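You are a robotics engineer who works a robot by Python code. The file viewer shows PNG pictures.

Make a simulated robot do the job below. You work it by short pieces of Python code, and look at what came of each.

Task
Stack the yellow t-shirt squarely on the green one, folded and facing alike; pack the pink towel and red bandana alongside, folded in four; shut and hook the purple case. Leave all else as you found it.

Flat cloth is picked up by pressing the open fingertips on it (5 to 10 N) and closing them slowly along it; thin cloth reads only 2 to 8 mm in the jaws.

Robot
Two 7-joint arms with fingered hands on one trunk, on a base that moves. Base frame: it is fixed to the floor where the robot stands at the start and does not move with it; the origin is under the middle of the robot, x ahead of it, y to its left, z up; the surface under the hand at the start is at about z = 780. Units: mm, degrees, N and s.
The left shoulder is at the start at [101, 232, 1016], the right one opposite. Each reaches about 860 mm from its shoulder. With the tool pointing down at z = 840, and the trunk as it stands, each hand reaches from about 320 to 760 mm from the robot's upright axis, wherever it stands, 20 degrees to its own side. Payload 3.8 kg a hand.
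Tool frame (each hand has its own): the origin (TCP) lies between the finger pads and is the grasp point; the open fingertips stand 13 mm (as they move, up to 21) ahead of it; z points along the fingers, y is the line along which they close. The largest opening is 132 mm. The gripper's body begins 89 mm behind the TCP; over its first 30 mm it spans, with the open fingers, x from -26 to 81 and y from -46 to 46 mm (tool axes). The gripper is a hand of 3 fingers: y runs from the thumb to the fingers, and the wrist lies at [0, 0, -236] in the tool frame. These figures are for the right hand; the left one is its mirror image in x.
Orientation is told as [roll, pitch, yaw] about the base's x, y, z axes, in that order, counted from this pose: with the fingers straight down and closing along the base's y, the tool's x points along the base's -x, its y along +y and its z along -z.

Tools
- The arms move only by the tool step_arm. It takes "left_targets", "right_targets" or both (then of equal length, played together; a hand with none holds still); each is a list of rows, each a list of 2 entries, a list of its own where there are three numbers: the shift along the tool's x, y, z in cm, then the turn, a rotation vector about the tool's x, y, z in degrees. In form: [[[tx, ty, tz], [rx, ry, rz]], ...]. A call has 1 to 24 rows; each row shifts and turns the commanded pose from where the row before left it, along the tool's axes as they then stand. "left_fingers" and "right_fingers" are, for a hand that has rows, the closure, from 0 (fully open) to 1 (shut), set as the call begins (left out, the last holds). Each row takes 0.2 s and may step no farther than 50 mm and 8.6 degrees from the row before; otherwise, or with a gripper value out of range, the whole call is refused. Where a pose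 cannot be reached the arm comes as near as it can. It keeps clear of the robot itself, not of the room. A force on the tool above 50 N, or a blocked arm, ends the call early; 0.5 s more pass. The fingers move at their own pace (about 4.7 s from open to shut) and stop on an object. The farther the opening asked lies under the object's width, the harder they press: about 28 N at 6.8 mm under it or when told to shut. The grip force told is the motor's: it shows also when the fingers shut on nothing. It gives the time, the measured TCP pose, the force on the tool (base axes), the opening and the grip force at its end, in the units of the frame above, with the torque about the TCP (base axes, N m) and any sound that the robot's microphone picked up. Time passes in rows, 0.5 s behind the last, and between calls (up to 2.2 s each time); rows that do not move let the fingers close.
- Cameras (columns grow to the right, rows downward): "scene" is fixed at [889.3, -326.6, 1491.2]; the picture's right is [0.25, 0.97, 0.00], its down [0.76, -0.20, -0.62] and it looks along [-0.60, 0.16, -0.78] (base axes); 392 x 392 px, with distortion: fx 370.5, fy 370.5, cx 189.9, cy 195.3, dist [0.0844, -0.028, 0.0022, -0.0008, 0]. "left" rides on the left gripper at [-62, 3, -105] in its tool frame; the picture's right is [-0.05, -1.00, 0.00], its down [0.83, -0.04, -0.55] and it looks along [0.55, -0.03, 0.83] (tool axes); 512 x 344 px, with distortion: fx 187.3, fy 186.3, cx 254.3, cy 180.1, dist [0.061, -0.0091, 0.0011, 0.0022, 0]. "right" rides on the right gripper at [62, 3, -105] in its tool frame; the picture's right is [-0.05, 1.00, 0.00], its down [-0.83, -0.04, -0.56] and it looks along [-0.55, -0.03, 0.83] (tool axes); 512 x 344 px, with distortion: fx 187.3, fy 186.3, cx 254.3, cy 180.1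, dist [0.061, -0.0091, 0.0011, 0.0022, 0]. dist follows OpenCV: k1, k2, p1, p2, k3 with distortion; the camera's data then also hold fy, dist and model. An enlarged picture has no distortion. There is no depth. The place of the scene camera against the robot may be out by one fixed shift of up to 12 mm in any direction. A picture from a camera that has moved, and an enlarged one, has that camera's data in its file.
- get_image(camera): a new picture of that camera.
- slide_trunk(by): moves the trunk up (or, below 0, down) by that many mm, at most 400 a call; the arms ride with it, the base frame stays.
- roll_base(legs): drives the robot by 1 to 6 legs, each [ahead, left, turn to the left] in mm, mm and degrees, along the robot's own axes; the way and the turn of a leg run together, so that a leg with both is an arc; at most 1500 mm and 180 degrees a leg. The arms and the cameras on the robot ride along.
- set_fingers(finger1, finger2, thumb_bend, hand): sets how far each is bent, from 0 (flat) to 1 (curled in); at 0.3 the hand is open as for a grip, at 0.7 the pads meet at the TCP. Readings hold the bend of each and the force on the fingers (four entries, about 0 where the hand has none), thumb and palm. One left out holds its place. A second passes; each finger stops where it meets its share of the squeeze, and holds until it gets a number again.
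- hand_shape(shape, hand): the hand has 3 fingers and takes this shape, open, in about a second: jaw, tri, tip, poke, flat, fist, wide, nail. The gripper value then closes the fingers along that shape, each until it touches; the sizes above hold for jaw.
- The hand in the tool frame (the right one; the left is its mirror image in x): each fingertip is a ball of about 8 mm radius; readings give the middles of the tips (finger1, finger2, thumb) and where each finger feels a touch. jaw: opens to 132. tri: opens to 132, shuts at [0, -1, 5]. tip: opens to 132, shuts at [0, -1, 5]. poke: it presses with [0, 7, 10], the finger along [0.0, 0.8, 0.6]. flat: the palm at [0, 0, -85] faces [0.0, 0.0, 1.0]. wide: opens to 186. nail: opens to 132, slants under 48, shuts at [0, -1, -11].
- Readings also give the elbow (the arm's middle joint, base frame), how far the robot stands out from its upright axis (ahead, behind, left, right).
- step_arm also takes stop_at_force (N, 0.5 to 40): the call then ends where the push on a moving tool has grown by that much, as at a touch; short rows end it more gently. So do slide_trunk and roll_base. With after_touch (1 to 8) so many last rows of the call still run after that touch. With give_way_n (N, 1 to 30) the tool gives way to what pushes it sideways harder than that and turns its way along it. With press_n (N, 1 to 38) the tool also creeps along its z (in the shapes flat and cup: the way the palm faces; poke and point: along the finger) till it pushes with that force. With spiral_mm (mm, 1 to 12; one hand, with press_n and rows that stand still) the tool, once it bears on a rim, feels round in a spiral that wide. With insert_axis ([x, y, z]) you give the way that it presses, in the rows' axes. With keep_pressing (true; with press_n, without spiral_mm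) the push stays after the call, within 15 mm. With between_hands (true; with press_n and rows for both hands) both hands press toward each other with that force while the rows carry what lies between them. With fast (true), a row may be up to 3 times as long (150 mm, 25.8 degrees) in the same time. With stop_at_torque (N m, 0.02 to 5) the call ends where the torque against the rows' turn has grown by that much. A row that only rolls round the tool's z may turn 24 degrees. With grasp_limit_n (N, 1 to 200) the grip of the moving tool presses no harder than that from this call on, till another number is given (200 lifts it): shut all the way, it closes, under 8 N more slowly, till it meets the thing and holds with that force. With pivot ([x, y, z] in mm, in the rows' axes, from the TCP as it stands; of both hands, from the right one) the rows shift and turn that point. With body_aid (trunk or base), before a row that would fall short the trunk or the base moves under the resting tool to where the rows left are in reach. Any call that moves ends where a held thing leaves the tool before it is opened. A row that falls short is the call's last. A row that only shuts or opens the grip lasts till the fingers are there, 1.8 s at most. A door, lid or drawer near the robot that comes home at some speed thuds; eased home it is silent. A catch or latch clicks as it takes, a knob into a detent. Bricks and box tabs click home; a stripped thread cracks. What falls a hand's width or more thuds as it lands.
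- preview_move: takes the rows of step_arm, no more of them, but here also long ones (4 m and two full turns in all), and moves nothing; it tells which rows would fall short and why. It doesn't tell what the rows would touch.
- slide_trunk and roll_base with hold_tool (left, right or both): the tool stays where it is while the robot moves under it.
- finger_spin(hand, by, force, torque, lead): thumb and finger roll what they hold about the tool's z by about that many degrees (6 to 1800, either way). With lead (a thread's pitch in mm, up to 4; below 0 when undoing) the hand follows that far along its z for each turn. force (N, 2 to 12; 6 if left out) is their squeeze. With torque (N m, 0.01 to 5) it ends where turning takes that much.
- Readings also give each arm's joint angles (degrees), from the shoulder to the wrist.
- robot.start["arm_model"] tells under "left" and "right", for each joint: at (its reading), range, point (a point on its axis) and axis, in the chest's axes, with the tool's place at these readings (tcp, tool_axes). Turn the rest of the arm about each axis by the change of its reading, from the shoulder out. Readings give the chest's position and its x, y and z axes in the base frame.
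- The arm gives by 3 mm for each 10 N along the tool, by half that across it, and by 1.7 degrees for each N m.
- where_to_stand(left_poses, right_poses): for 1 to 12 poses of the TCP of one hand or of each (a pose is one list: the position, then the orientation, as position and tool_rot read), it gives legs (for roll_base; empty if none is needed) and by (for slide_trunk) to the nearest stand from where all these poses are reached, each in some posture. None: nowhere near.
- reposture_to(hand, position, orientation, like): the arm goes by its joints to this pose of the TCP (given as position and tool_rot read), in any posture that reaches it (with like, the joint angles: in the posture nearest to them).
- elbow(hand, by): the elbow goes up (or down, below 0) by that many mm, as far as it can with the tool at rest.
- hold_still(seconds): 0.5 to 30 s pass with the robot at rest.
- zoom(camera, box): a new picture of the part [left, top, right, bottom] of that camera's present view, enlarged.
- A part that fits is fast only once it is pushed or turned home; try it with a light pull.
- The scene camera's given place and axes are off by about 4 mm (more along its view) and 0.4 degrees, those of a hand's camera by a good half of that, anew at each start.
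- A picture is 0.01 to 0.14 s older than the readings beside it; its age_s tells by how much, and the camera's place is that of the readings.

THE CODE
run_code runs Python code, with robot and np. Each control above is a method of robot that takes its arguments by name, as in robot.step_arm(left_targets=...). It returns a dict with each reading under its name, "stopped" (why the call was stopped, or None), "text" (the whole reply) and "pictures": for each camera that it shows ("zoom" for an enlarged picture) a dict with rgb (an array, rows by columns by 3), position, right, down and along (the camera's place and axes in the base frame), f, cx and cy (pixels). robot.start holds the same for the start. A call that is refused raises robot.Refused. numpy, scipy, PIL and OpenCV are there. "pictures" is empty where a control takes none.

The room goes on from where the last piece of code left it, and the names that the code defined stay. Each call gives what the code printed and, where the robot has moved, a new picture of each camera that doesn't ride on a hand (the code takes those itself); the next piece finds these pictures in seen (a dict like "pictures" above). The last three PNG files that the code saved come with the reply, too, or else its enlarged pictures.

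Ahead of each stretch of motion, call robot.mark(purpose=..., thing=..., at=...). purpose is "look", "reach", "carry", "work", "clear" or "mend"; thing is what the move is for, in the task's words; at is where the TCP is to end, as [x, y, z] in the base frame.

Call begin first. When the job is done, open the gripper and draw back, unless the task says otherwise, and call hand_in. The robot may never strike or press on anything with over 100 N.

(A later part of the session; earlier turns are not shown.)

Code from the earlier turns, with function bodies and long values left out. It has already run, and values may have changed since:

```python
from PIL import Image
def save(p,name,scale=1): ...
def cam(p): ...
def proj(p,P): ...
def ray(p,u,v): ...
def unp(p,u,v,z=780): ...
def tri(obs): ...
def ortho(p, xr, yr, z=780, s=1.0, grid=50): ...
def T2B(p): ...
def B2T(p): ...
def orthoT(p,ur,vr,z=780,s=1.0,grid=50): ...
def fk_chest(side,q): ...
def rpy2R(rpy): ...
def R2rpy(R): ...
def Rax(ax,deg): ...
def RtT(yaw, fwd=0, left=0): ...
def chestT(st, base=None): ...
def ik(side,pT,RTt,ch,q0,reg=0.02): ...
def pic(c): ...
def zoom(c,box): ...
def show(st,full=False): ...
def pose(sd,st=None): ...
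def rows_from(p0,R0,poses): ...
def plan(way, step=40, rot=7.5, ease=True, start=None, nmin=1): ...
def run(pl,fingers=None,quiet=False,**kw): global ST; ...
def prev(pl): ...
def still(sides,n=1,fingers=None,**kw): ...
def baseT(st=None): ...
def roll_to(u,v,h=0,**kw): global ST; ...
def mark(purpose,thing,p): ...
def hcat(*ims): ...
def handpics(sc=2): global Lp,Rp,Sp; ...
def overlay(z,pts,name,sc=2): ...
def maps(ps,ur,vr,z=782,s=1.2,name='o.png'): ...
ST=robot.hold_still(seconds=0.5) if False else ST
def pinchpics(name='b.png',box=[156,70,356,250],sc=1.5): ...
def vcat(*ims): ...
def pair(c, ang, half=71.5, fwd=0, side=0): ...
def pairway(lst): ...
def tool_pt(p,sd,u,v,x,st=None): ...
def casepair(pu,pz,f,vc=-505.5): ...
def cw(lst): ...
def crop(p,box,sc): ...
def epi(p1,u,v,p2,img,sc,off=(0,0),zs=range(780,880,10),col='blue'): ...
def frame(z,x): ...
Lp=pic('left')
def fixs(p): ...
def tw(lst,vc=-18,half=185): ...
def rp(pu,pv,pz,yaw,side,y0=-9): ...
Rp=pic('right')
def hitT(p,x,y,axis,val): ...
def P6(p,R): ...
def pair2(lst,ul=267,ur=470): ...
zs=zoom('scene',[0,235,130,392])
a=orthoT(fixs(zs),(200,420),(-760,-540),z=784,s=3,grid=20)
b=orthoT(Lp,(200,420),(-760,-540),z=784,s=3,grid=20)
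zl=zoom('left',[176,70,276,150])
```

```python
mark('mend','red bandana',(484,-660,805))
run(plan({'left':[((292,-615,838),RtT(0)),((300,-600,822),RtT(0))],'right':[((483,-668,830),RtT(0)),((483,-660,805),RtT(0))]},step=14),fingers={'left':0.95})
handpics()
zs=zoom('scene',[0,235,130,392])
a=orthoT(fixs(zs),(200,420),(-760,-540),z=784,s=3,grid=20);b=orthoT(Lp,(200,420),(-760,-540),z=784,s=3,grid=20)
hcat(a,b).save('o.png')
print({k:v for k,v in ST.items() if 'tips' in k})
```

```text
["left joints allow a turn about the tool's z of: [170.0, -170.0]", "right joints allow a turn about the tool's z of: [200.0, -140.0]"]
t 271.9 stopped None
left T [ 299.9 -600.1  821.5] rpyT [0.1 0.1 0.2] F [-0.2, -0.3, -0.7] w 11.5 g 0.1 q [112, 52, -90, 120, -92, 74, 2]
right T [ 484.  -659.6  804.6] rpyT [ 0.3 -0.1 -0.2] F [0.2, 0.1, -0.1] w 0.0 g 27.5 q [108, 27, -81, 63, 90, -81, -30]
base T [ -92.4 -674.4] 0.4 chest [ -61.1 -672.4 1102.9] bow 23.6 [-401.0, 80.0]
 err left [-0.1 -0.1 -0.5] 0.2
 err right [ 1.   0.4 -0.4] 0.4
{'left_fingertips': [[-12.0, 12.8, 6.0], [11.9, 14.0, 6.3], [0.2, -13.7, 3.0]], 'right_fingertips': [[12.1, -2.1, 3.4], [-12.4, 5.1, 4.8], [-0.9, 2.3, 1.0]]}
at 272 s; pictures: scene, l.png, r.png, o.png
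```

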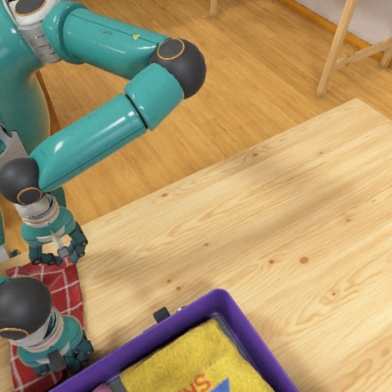

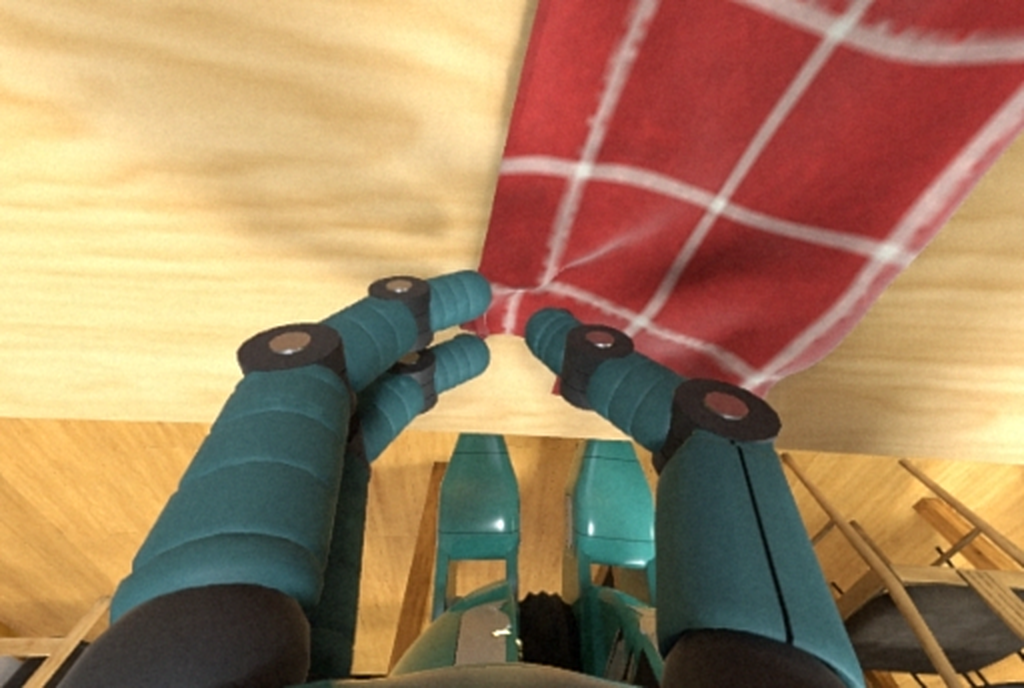

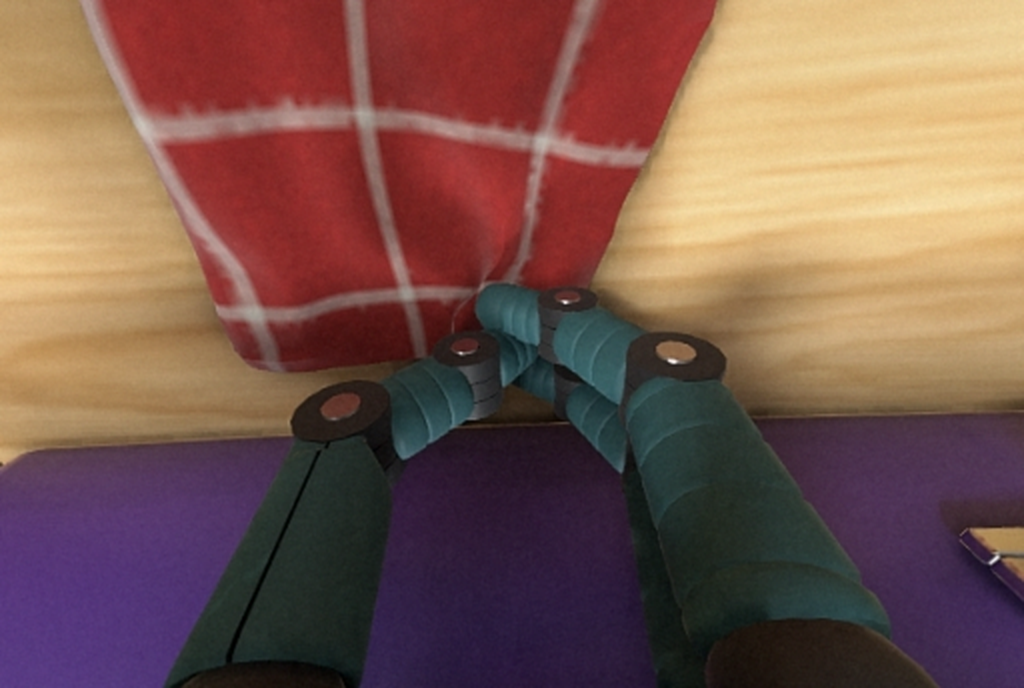

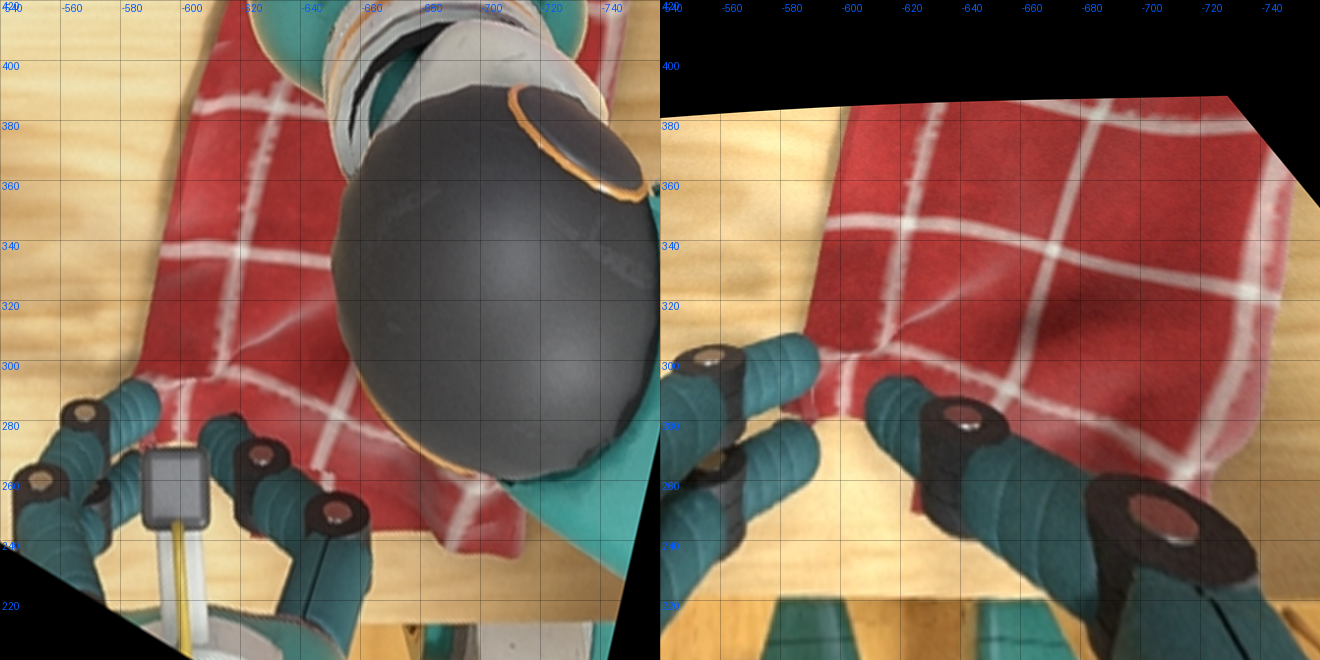

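```python
Rl=RtT(0,-8,-6);tipl=np.array([-12,12.8,6.0])
def lt(u,v,z): return (np.array([u,v,z])-Rl@tipl,Rl)
print([ (Rl@np.array(t)).round(1) for t in ST['left_fingertips']])
mark('mend','red bandana',lt(262,-636,791)[0])
run(plan({'left':[lt(292,-598,797)]},step=12),quiet=True)
still(['left'],n=7,press_n=3)
z0=(pose('left')[0]+Rl@tipl)[2];print(z0)
zl=zoom('left',[176,90,376,224]);save(zl,'b0.png',1.5)
run(plan({'left':[lt(275,-603,z0),lt(266,-618,z0),lt(262,-636,z0)]},step=6),press_n=3)
handpics()
```

```text
[array([11. , 11.9, -8.9]), array([-12.7,  13.4,  -6. ]), array([ -0.6, -13.9,  -1.5])]
["left joints allow a turn about the tool's z of: [160.0, -180.0]"]
["left joints allow a turn about the tool's z of: [160.0, -180.0]"]
t 274.9 stopped None
left T [ 280.  -610.1  798.1] rpyT [-6.   7.8 -1.1] F [-0.9, 0.5, 3.5] w 6.7 g 0.1 q [107, 53, -90, 118, -87, 68, -4]
right T [ 483.5 -659.4  804.7] rpyT [ 0.3 -0.1 -0.1] F [0.3, 0.2, 0.0] w 0.0 g 27.6 q [108, 27, -81, 64, 90, -81, -30]
base T [ -92.4 -674.4] 0.4 chest [ -61.  -672.3 1102.2] bow 23.6 [-401.0, 80.0]
 err left [-0.6 -0.6 -7.7] 0.2
789.1920476564758
["left joints allow a turn about the tool's z of: [170.0, -230.0]"]
t 277.3 stopped None
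left T [ 251.  -647.8  799.5] rpyT [-5.9  7.9 -1. ] F [-0.6, -0.3, 0.5] w 5.6 g 0.0 q [108, 46, -89, 120, -89, 69, 4]
right T [ 483.6 -659.4  804.6] rpyT [ 0.3  0.  -0.1] F [0.3, 0.1, -0.1] w 0.0 g 28.2 q [108, 27, -81, 64, 90, -81, -30]
base T [ -92.4 -674.4] 0.4 chest [ -60.8 -672.4 1102.2] bow 23.7 [-401.0, 80.0]
 err left [0.  0.2 1.4] 0.2
at 277 s; pictures: scene, b0.png, l.png, r.png
```

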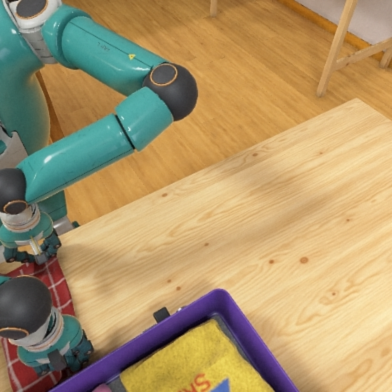

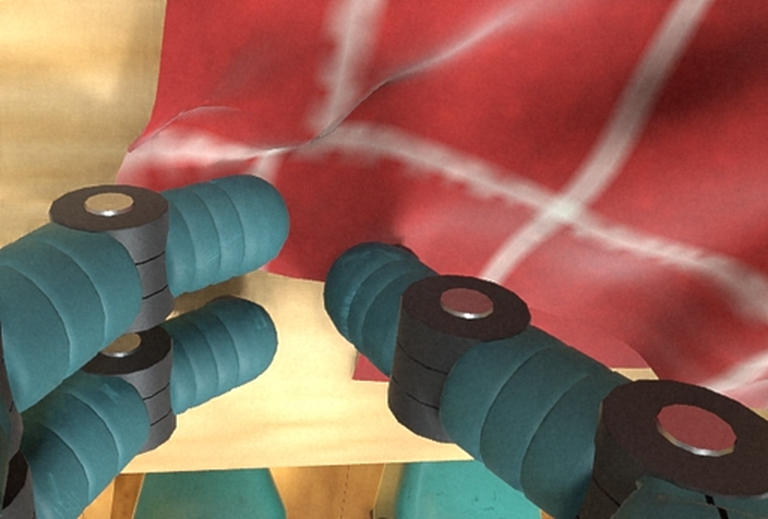

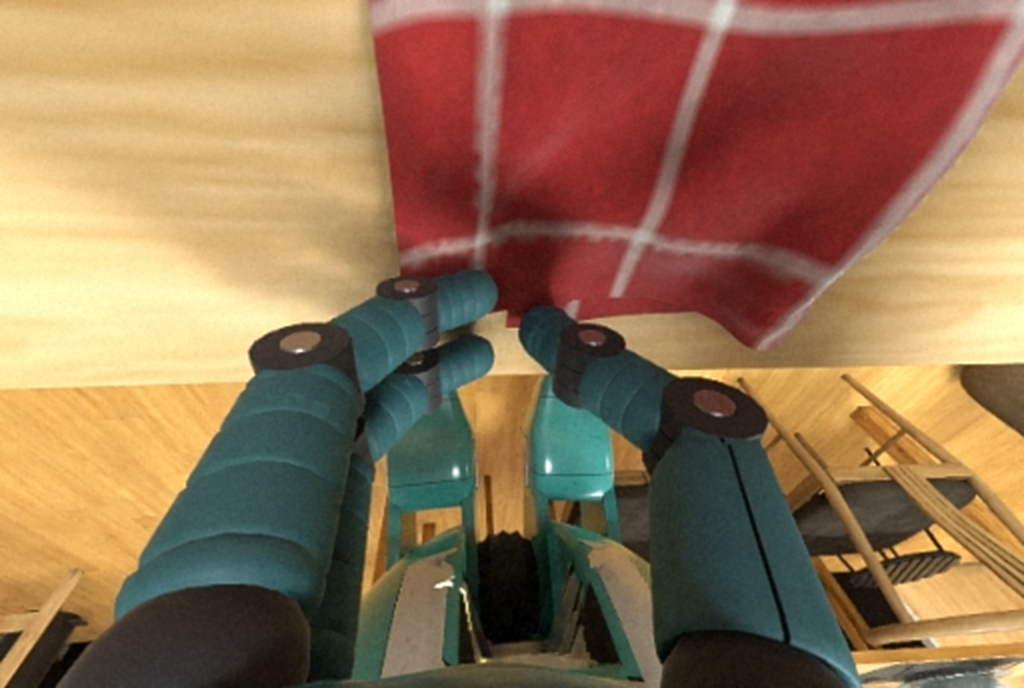

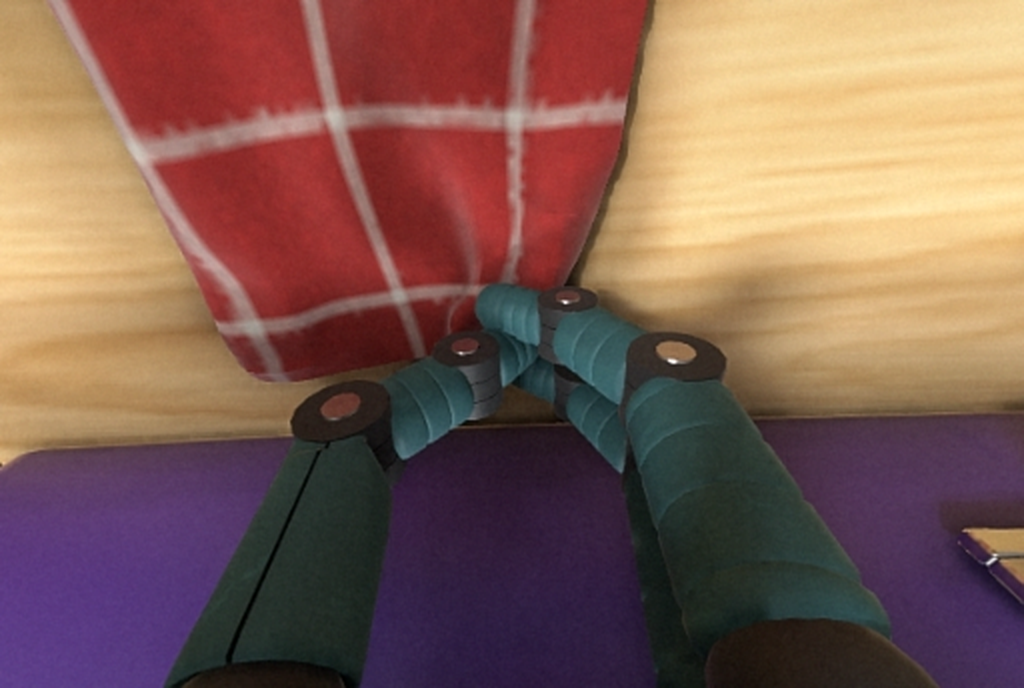

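```python
zs=zoom('scene',[0,235,130,392])
a=orthoT(fixs(zs),(200,420),(-780,-560),z=784,s=3,grid=20);b=orthoT(Lp,(200,420),(-780,-560),z=784,s=3,grid=20)
hcat(a,b).save('o.png')
zl=zoom('left',[186,100,326,194]);save(zl,'b.png',1.5)
print({k:v for k,v in ST.items() if 'tips' in k})
```

```text
{'left_fingertips': [[-12.4, 11.9, 5.9], [11.8, 12.7, 6.5], [-0.7, -14.4, 4.0]], 'right_fingertips': [[12.1, -2.1, 3.4], [-12.4, 5.1, 4.8], [-0.9, 2.3, 1.0]]}
at 277 s; pictures: o.png, b.png
```

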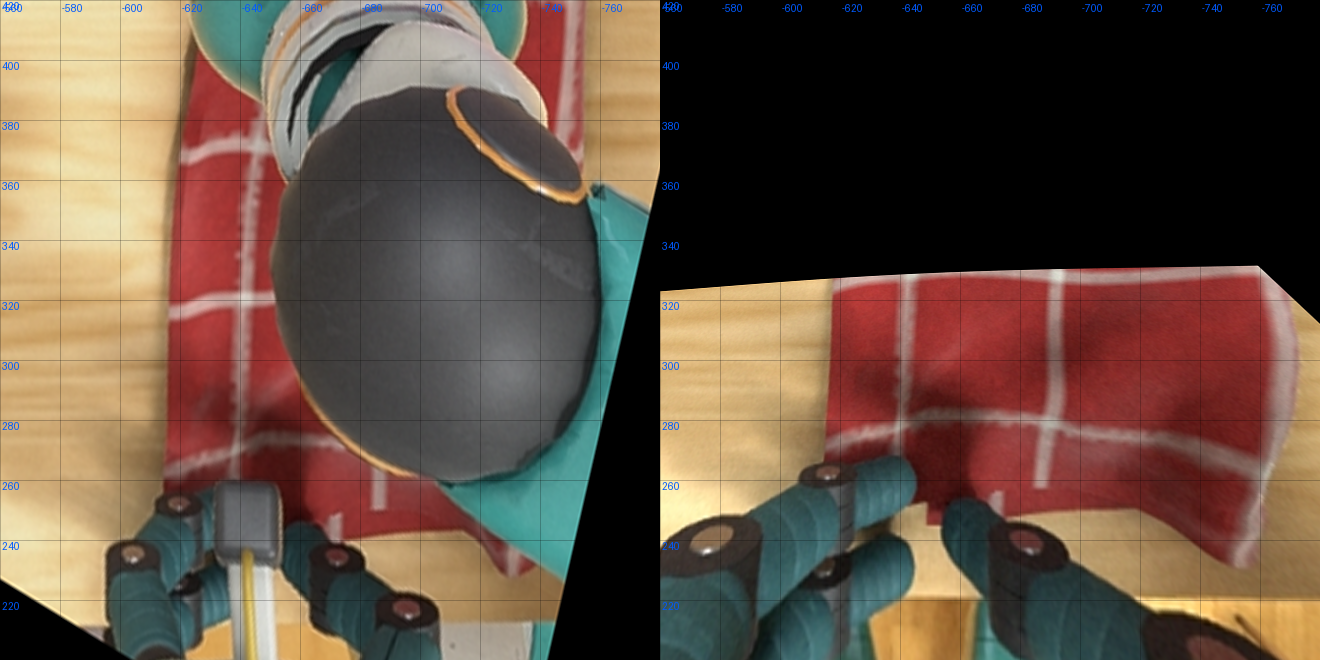

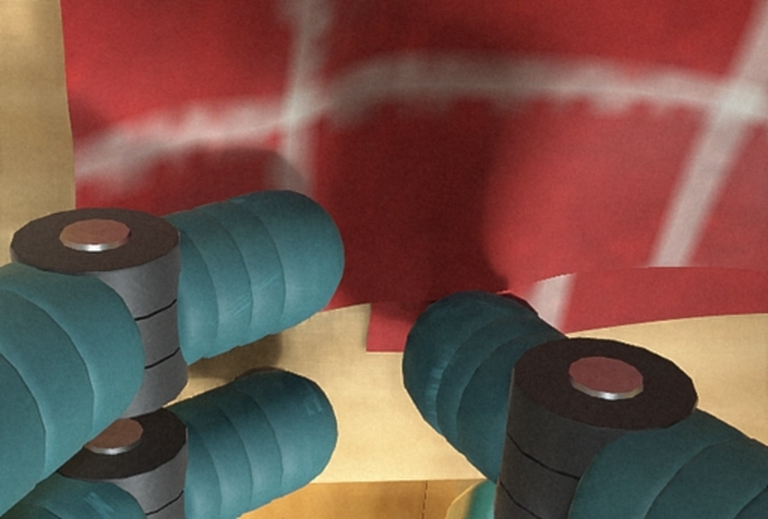

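```python
Rl=RtT(0,-14,-24);tipl=np.array([-12.4,11.9,5.9])
print([ (Rl@np.array(t)).round(1) for t in ST['left_fingertips']])
mark('mend','red bandana',lt(261,-646,790)[0])
p0,R0_=pose('left')
pl=plan({'left':[(p0+[0,0,12],R0_),lt(263,-624,804),lt(262,-622,795)]},step=10);prev(pl)
run(pl,quiet=True)
still(['left'],n=5,press_n=3)
z0=(pose('left')[0]+Rl@tipl)[2];print(z0)
zl=zoom('left',[176,90,376,224]);save(zl,'b0.png',1.5)
run(plan({'left':[lt(261,-646,z0)]},step=4),press_n=3)
handpics()
zs=zoom('scene',[0,235,130,392])
a=orthoT(fixs(zs),(200,420),(-780,-560),z=784,s=3,grid=20);b=orthoT(Lp,(200,420),(-780,-560),z=784,s=3,grid=20)
hcat(a,b).save('o.png')
```

```text
[array([ 10.6,   7.3, -12.8]), array([-13. ,  10.2,  -8.3]), array([ -0.3, -14.8,   2.2])]
6 rows: every row is in reach
left fingertips at the last pose, as now bent (base frame): [[432.0, -518.0, 794.0], [409.0, -523.0, 800.0], [428.0, -542.0, 809.0]]
["left joints allow a turn about the tool's z of: [150.0, -260.0]"]
["left joints allow a turn about the tool's z of: [150.0, -190.0]"]
t 280.2 stopped None
left T [ 249.7 -632.3  801.6] rpyT [-24.9  12.8  -5.5] F [-1.0, -0.9, -0.4] w 7.0 g 0.0 q [96, 60, -83, 122, -82, 56, -16]
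right T [ 483.7 -659.4  804.6] rpyT [ 0.3  0.  -0.1] F [0.4, 0.2, -0.1] w 0.0 g 28.3 q [108, 27, -81, 64, 90, -81, -30]
base T [ -92.4 -674.4] 0.4 chest [ -60.8 -672.4 1102.2] bow 23.7 [-401.0, 80.0]
 err left [-2.4 -2.9 -5.7] 0.1
788.7895369073881
["left joints allow a turn about the tool's z of: [150.0, -190.0]"]
t 282.1 stopped None
left T [ 250.3 -653.8  801.7] rpyT [-24.8  12.6  -6. ] F [-1.7, 0.4, 3.6] w 6.2 g 0.1 q [97, 56, -83, 120, -83, 56, -14]
right T [ 483.5 -659.4  804.6] rpyT [ 0.3  0.  -0.1] F [0.4, 0.2, 0.0] w 0.0 g 28.5 q [108, 27, -81, 64, 90, -81, -30]
base T [ -92.4 -674.4] 0.4 chest [ -61.  -672.3 1102.2] bow 23.6 [-401.0, 80.0]
 err left [-0.1 -0.5  0.1] 0.3
at 282 s; pictures: scene, l.png, r.png, o.png
```

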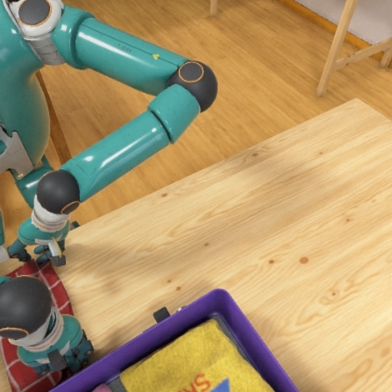

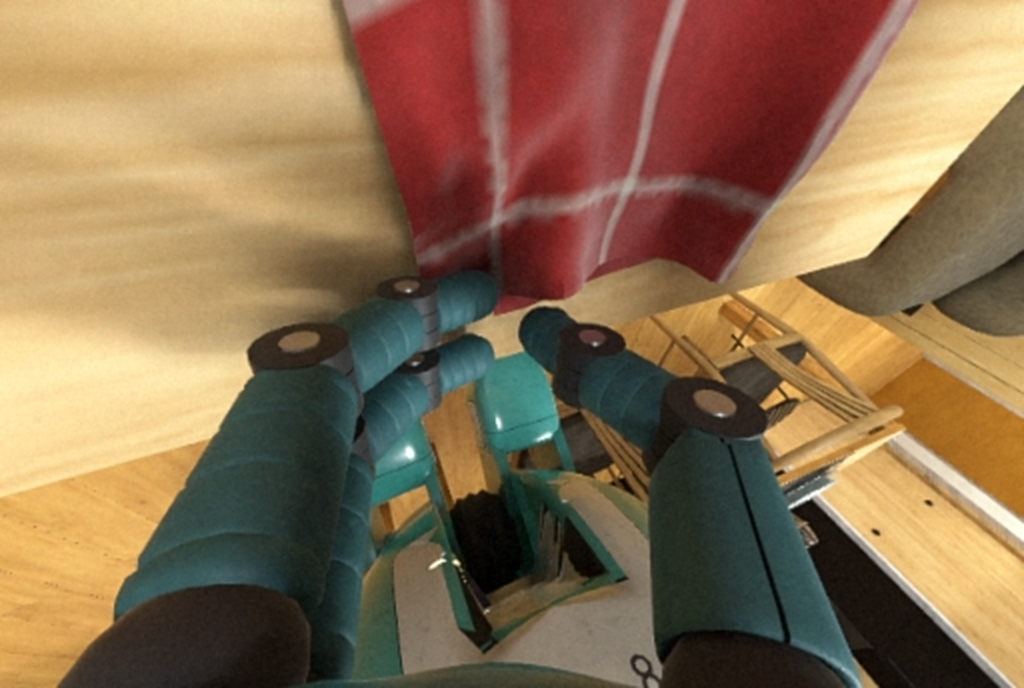

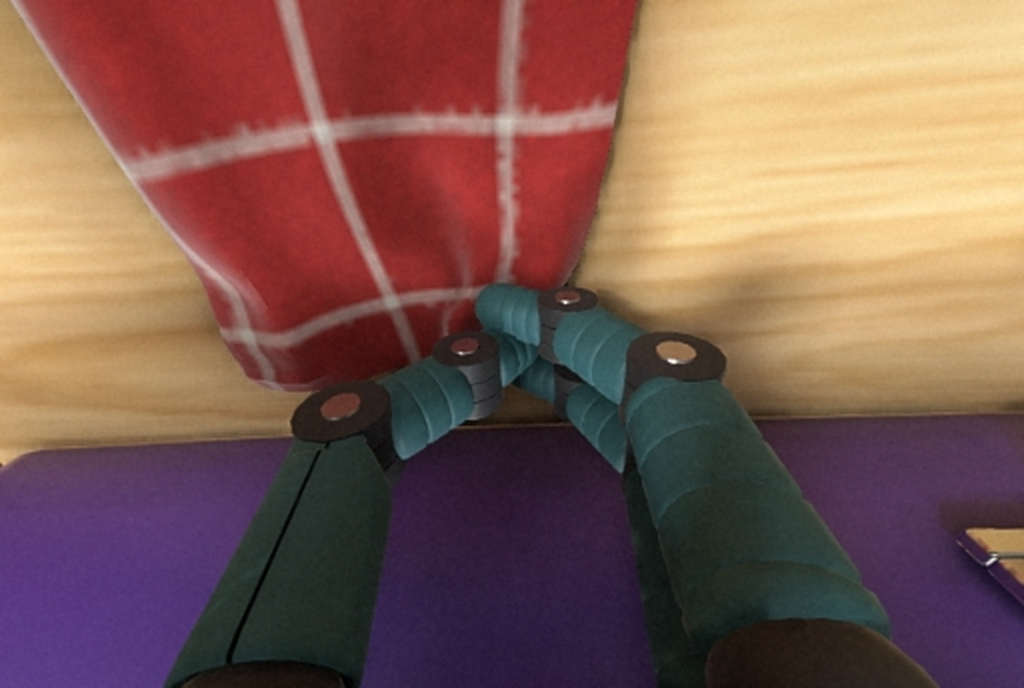

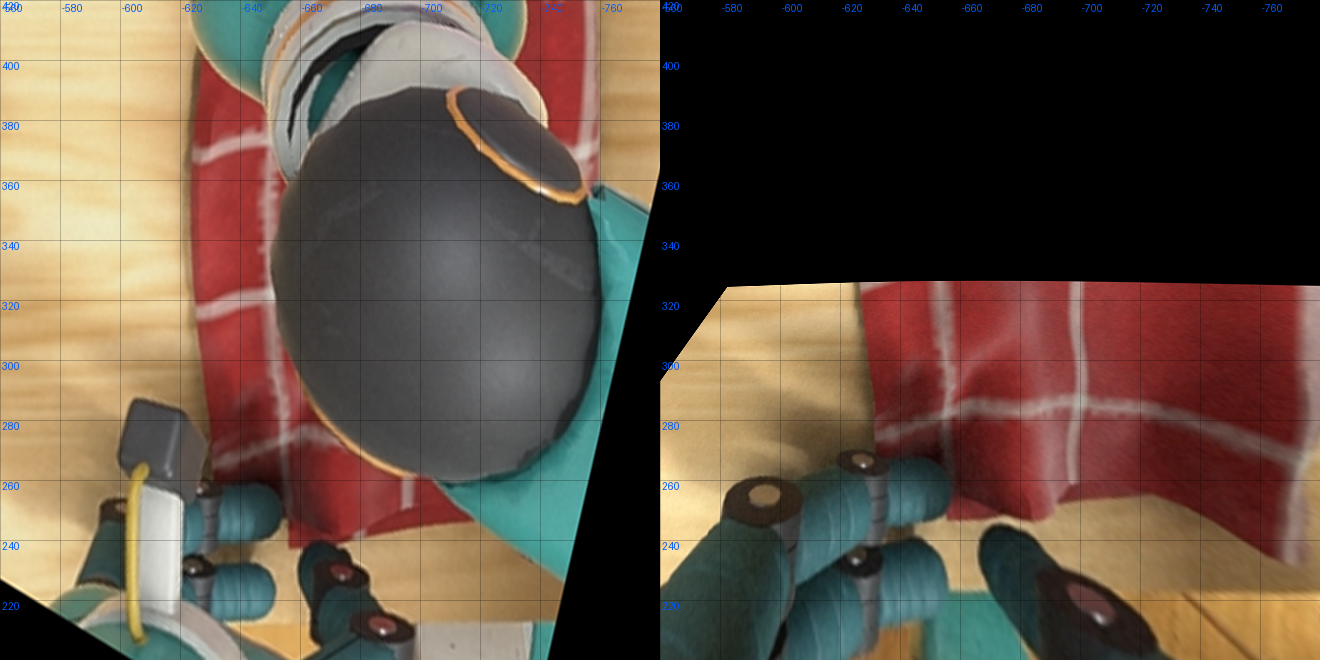

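```python
mark('reach','red bandana',(372,-692,870))
pL,RL=pose('left');pR,RR_=pose('right')
hold={'left':[(pL+[0,1,6],RL),(pL+[0,3,16],RL),(pL+[1,8,30],RL)],'right':[(pR,RR_),(pR,RR_),(pR+[0,0,5],RR_)]}
pl2=plan({'left':[((265,-600,880),RtT(15,-8,-14)),((305,-500,930),RtT(55,0,-5)),((345,-430,950),RtT(90,0,0))],'right':[((480,-661,850),RtT(-3)),((425,-680,880),RtT(-45)),((372,-692,870),RtT(-90))]},step=32,start={s:hold[s][-1] for s in hold})
pl={s:hold[s]+pl2[s] for s in hold};prev(pl)
run(pl,fingers={'right':0.69})
handpics()
zs=zoom('scene',[0,235,130,392])
a=orthoT(Rp,(200,540),(-800,-580),z=785,s=2,grid=20);b=orthoT(Lp,(200,540),(-800,-580),z=785,s=2,grid=20);c=orthoT(fixs(zs),(200,540),(-800,-580),z=785,s=2,grid=20)
hcat(hcat(a,b),c).save('o.png')
print({k:v for k,v in ST.items() if 'tips' in k})
```

```text
19 rows: every row is in reach
left fingertips at the last pose, as now bent (base frame): [[442.0, -302.0, 943.0], [448.0, -325.0, 943.0], [468.0, -307.0, 945.0]]
right fingertips at the last pose, as now bent (base frame): [[553.0, -542.0, 867.0], [566.0, -563.0, 865.0], [560.0, -552.0, 869.0]]
["left joints allow a turn about the tool's z of: [230.0, -110.0]", "right joints allow a turn about the tool's z of: [90.0, -250.0]"]
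t 286.4 stopped None
left T [ 345.1 -429.8  948.6] rpyT [ 0.2  0.1 90. ] F [-0.2, -0.1, -0.5] w 6.7 g 0.0 q [119, 84, -85, 118, -74, 85, 59]
right T [ 371.4 -692.1  870.4] rpyT [  0.1  -0.3 -90.2] F [0.2, 0.0, 0.0] w 41.2 g 0.0 q [112, 43, -80, 101, 94, -84, 82]
base T [ -92.4 -674.4] 0.4 chest [ -61.  -672.1 1101.9] bow 23.7 [-401.0, 80.0]
 err left [ 0.1  0.2 -1.4] 0.2
 err right [-0.6 -0.1  0.4] 0.4
{'left_fingertips': [[-12.6, 12.3, 4.6], [11.8, 12.7, 6.5], [-0.7, -14.4, 4.0]], 'right_fingertips': [[12.0, 29.5, 5.1], [-11.8, 28.4, 4.4], [0.5, -29.1, 3.4]]}
at 286 s; pictures: scene, l.png, r.png, o.png
```

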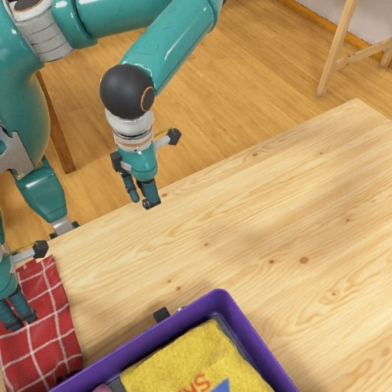

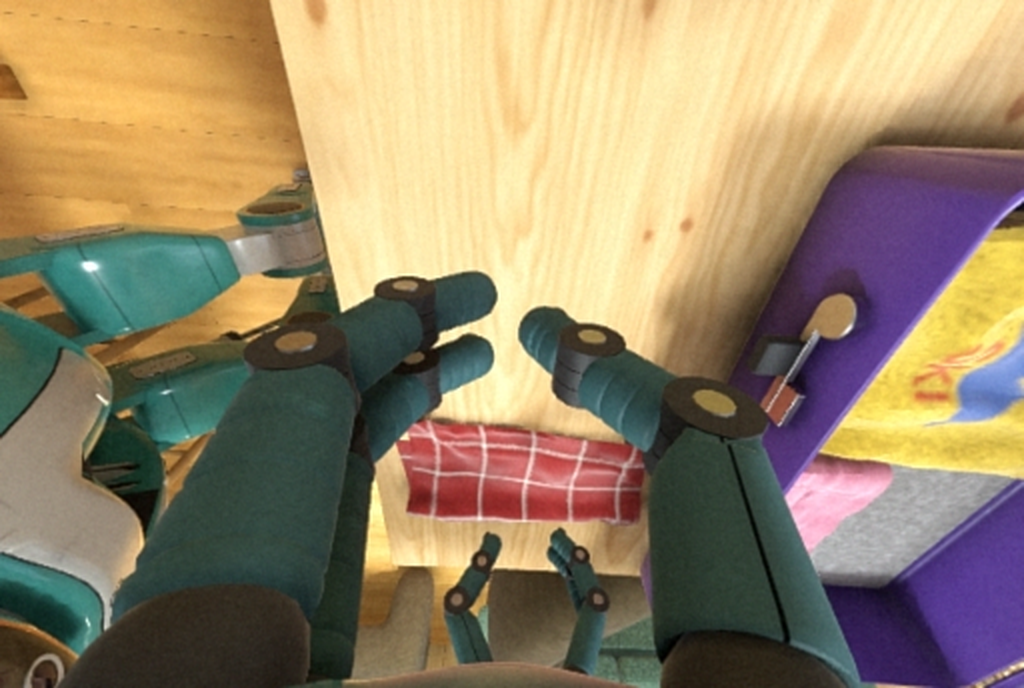

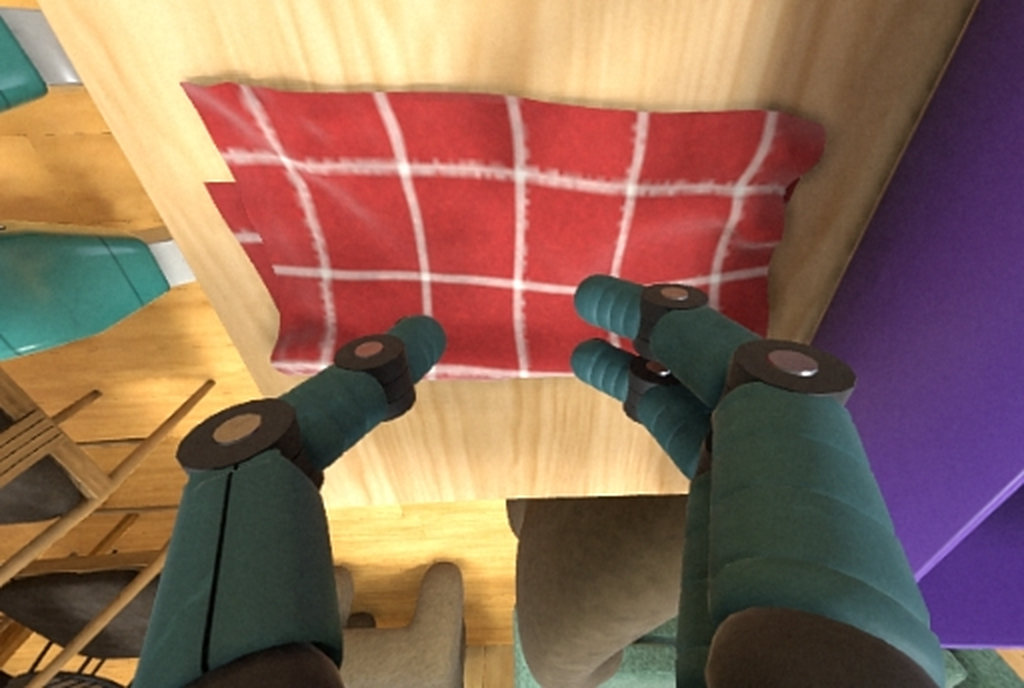

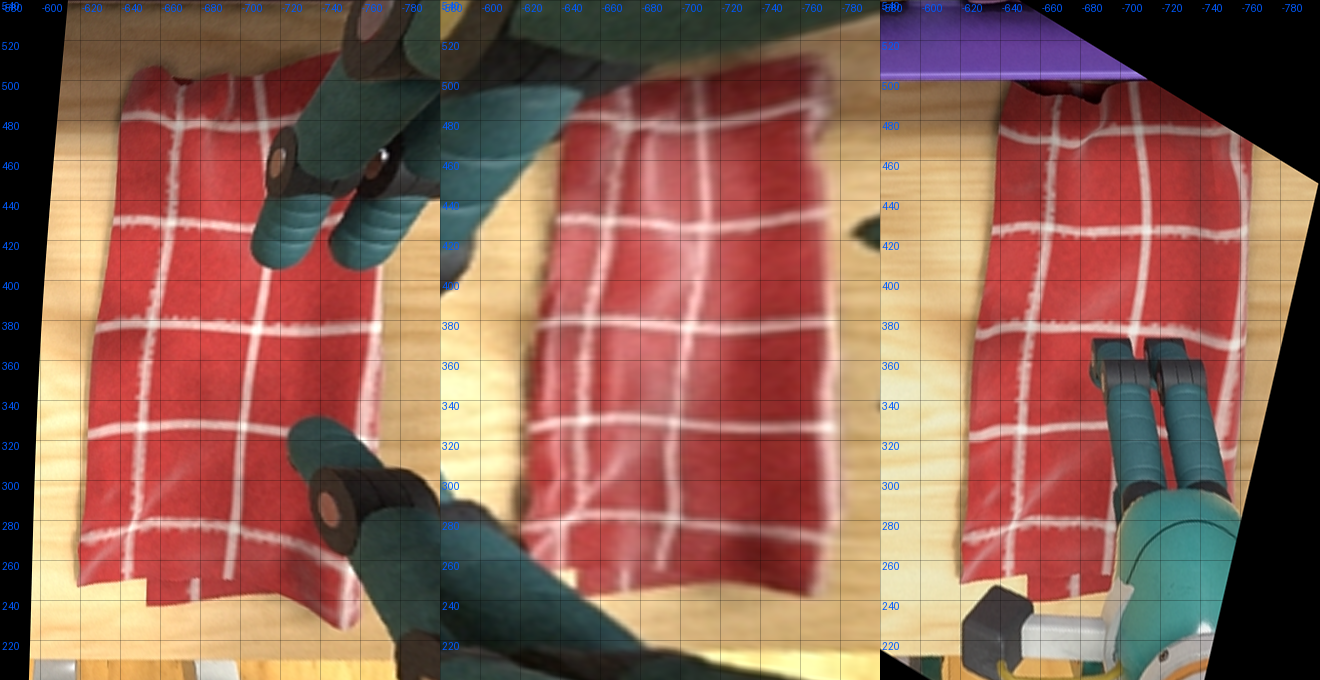

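```python
zhL=zoom('left',[356,125,456,225]);Lhook=Lp
mark('reach','red bandana',(374,-698,799))
R=RtT(-91)
run(plan({'right':[((374,-698,807),R)]},step=25),quiet=True)
mark('work','red bandana',(374,-698,799))
still(['right'],n=6,press_n=7)
z=zoom('right',[156,70,356,250]);save(z,'b0.png',1.5)
print({k:v for k,v in ST.items() if 'right' in k and ('tips' in k or 'finger' in k)})
save(zhL,'h.png',1.5)
```

```text
["right joints allow a turn about the tool's z of: [90.0, -250.0]"]
["right joints allow a turn about the tool's z of: [90.0, -250.0]"]
t 288.8 stopped None
left T [ 344.7 -430.4  948.6] rpyT [ 0.1  0.1 89.8] F [0.1, 0.5, -0.4] w 6.7 g 0.0 q [119, 84, -85, 118, -74, 85, 59]
right T [ 375.  -697.7  798.4] rpyT [ -0.1   0.2 -91.2] F [0.0, -1.7, 9.0] w 42.0 g 0.1 q [106, 42, -84, 99, 87, -78, 82]
base T [ -92.4 -674.4] 0.4 chest [ -61.1 -672.4 1101.3] bow 23.7 [-401.0, 80.0]
 err right [ 0.7  0.4 -8.3] 0.2
{'right_finger forces': [0.0, 0.0, 0.0, 0.0, 0.0, 0.0], 'right_fingertips': [[12.1, 29.1, 4.8], [-12.2, 27.7, 4.9], [0.1, -29.9, 3.6]]}
at 289 s; pictures: scene, b0.png, h.png
```

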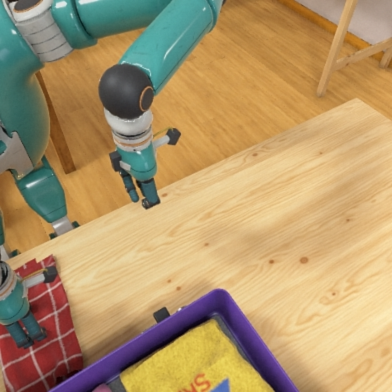

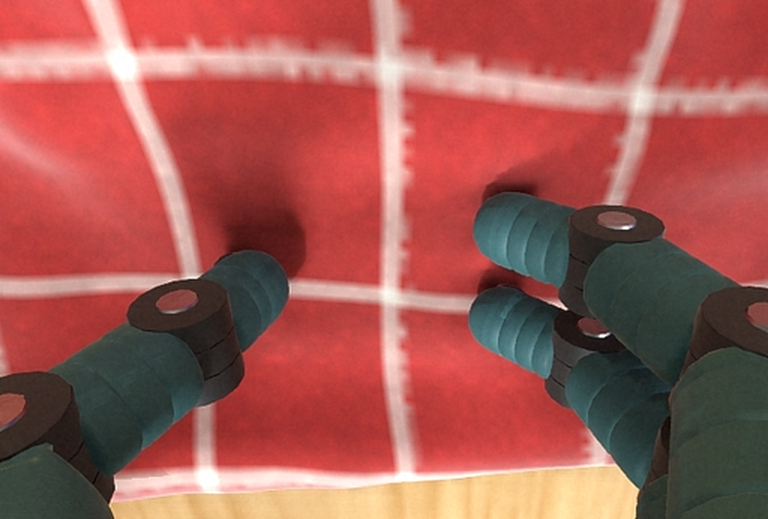

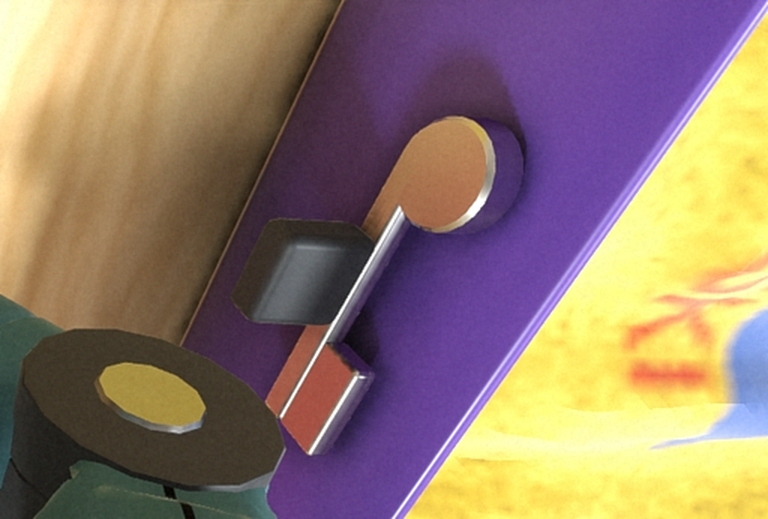

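```python
still(['right'],n=8,fingers={'right':1},press_n=7)
handpics()
zl=zoom('left',[186,190,346,290]);zr=zoom('right',[156,70,356,250])
vcat(Image.fromarray(zl['rgb']),Image.fromarray(zr['rgb'])).resize((768,1038)).save('l.png')
print({k:v for k,v in ST.items() if 'right' in k and ('tips' in k or 'finger' in k)})
```

```text
["right joints allow a turn about the tool's z of: [90.0, -250.0]"]
t 293.0 stopped None
left T [ 344.7 -430.3  949. ] rpyT [ 0.1  0.1 89.8] F [0.2, 0.3, -0.6] w 6.7 g 0.1 q [119, 84, -85, 118, -74, 85, 59]
right T [ 375.1 -697.4  799.3] rpyT [  0.    0.4 -91.2] F [0.2, -0.2, 7.7] w 0.0 g 28.5 q [106, 42, -84, 99, 87, -78, 82]
base T [ -92.4 -674.4] 0.4 chest [ -61.  -672.3 1101.3] bow 23.8 [-401.0, 80.0]
 err right [0.1 0.3 0.9] 0.2
{'right_finger forces': [0.1, 0.0, 0.1, 0.0, 0.0, 0.1], 'right_fingertips': [[11.8, 5.1, 6.0], [-12.0, 6.1, 5.0], [0.2, -9.3, 4.1]]}
at 293 s; pictures: scene, r.png, l.png
```

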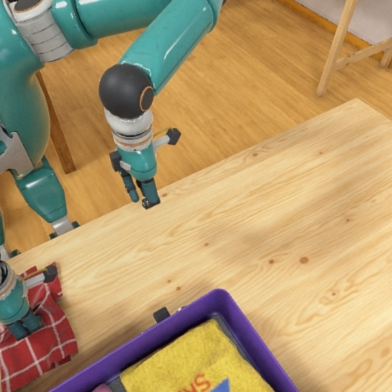

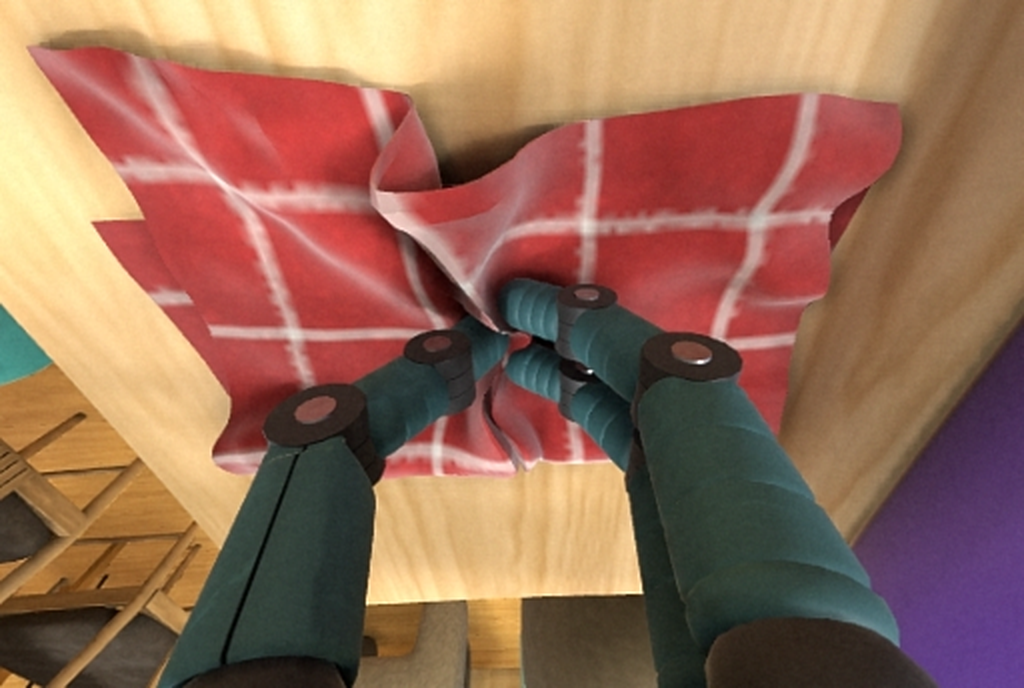

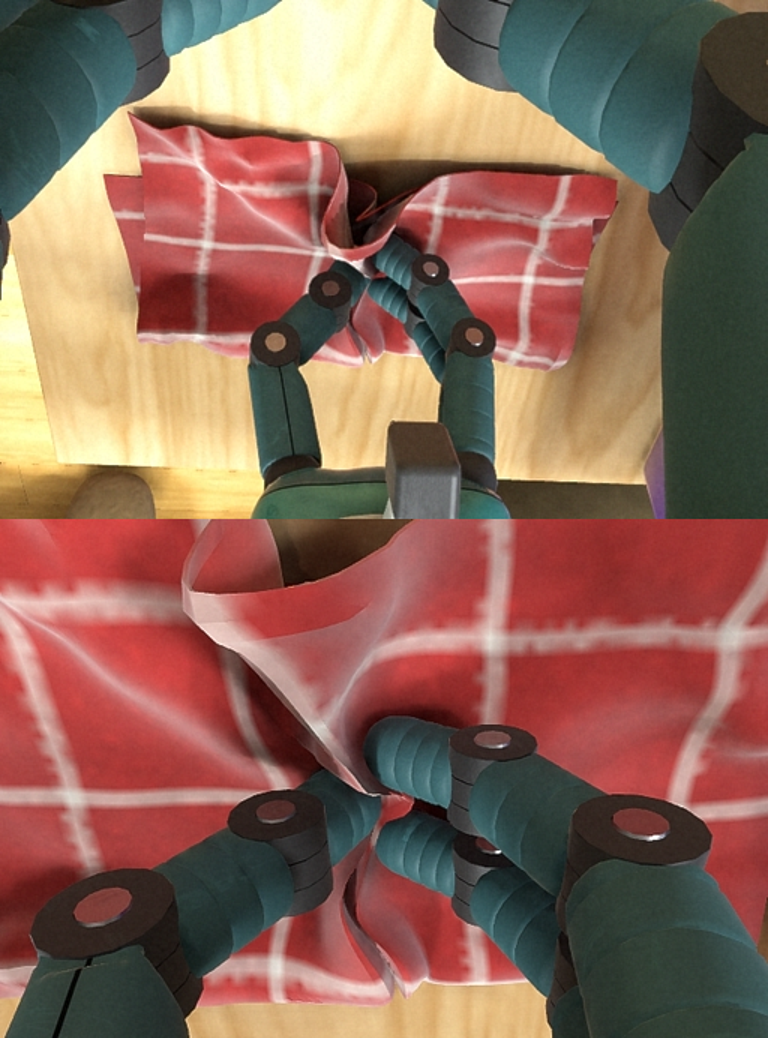

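```python
mark('work','red bandana',(375,-697,925))
run(plan({'right':[((375,-697,925),RtT(-91))]},step=14))
handpics()
zl=zoom('left',[166,220,366,344]);save(zl,'l.png',2)
zs=zoom('scene',[0,235,130,392]);save(zs,'s.png',1.5)
```

```text
["right joints allow a turn about the tool's z of: [90.0, -250.0]"]
t 295.4 stopped None
left T [ 345.1 -430.3  948.7] rpyT [ 0.1  0.1 89.8] F [0.1, 0.2, -0.6] w 6.7 g 0.1 q [119, 84, -85, 118, -74, 85, 59]
right T [ 374.4 -697.2  922.3] rpyT [ -0.4  -0.1 -91. ] F [0.1, 0.0, -0.1] w 0.0 g 27.7 q [116, 46, -77, 100, 99, -89, 81]
base T [ -92.4 -674.4] 0.4 chest [ -60.6 -672.3 1101.5] bow 23.7 [-400.0, 81.0]
 err right [-0.6 -0.2 -2.7] 0.4
at 296 s; pictures: scene, r.png, l.png, s.png
```

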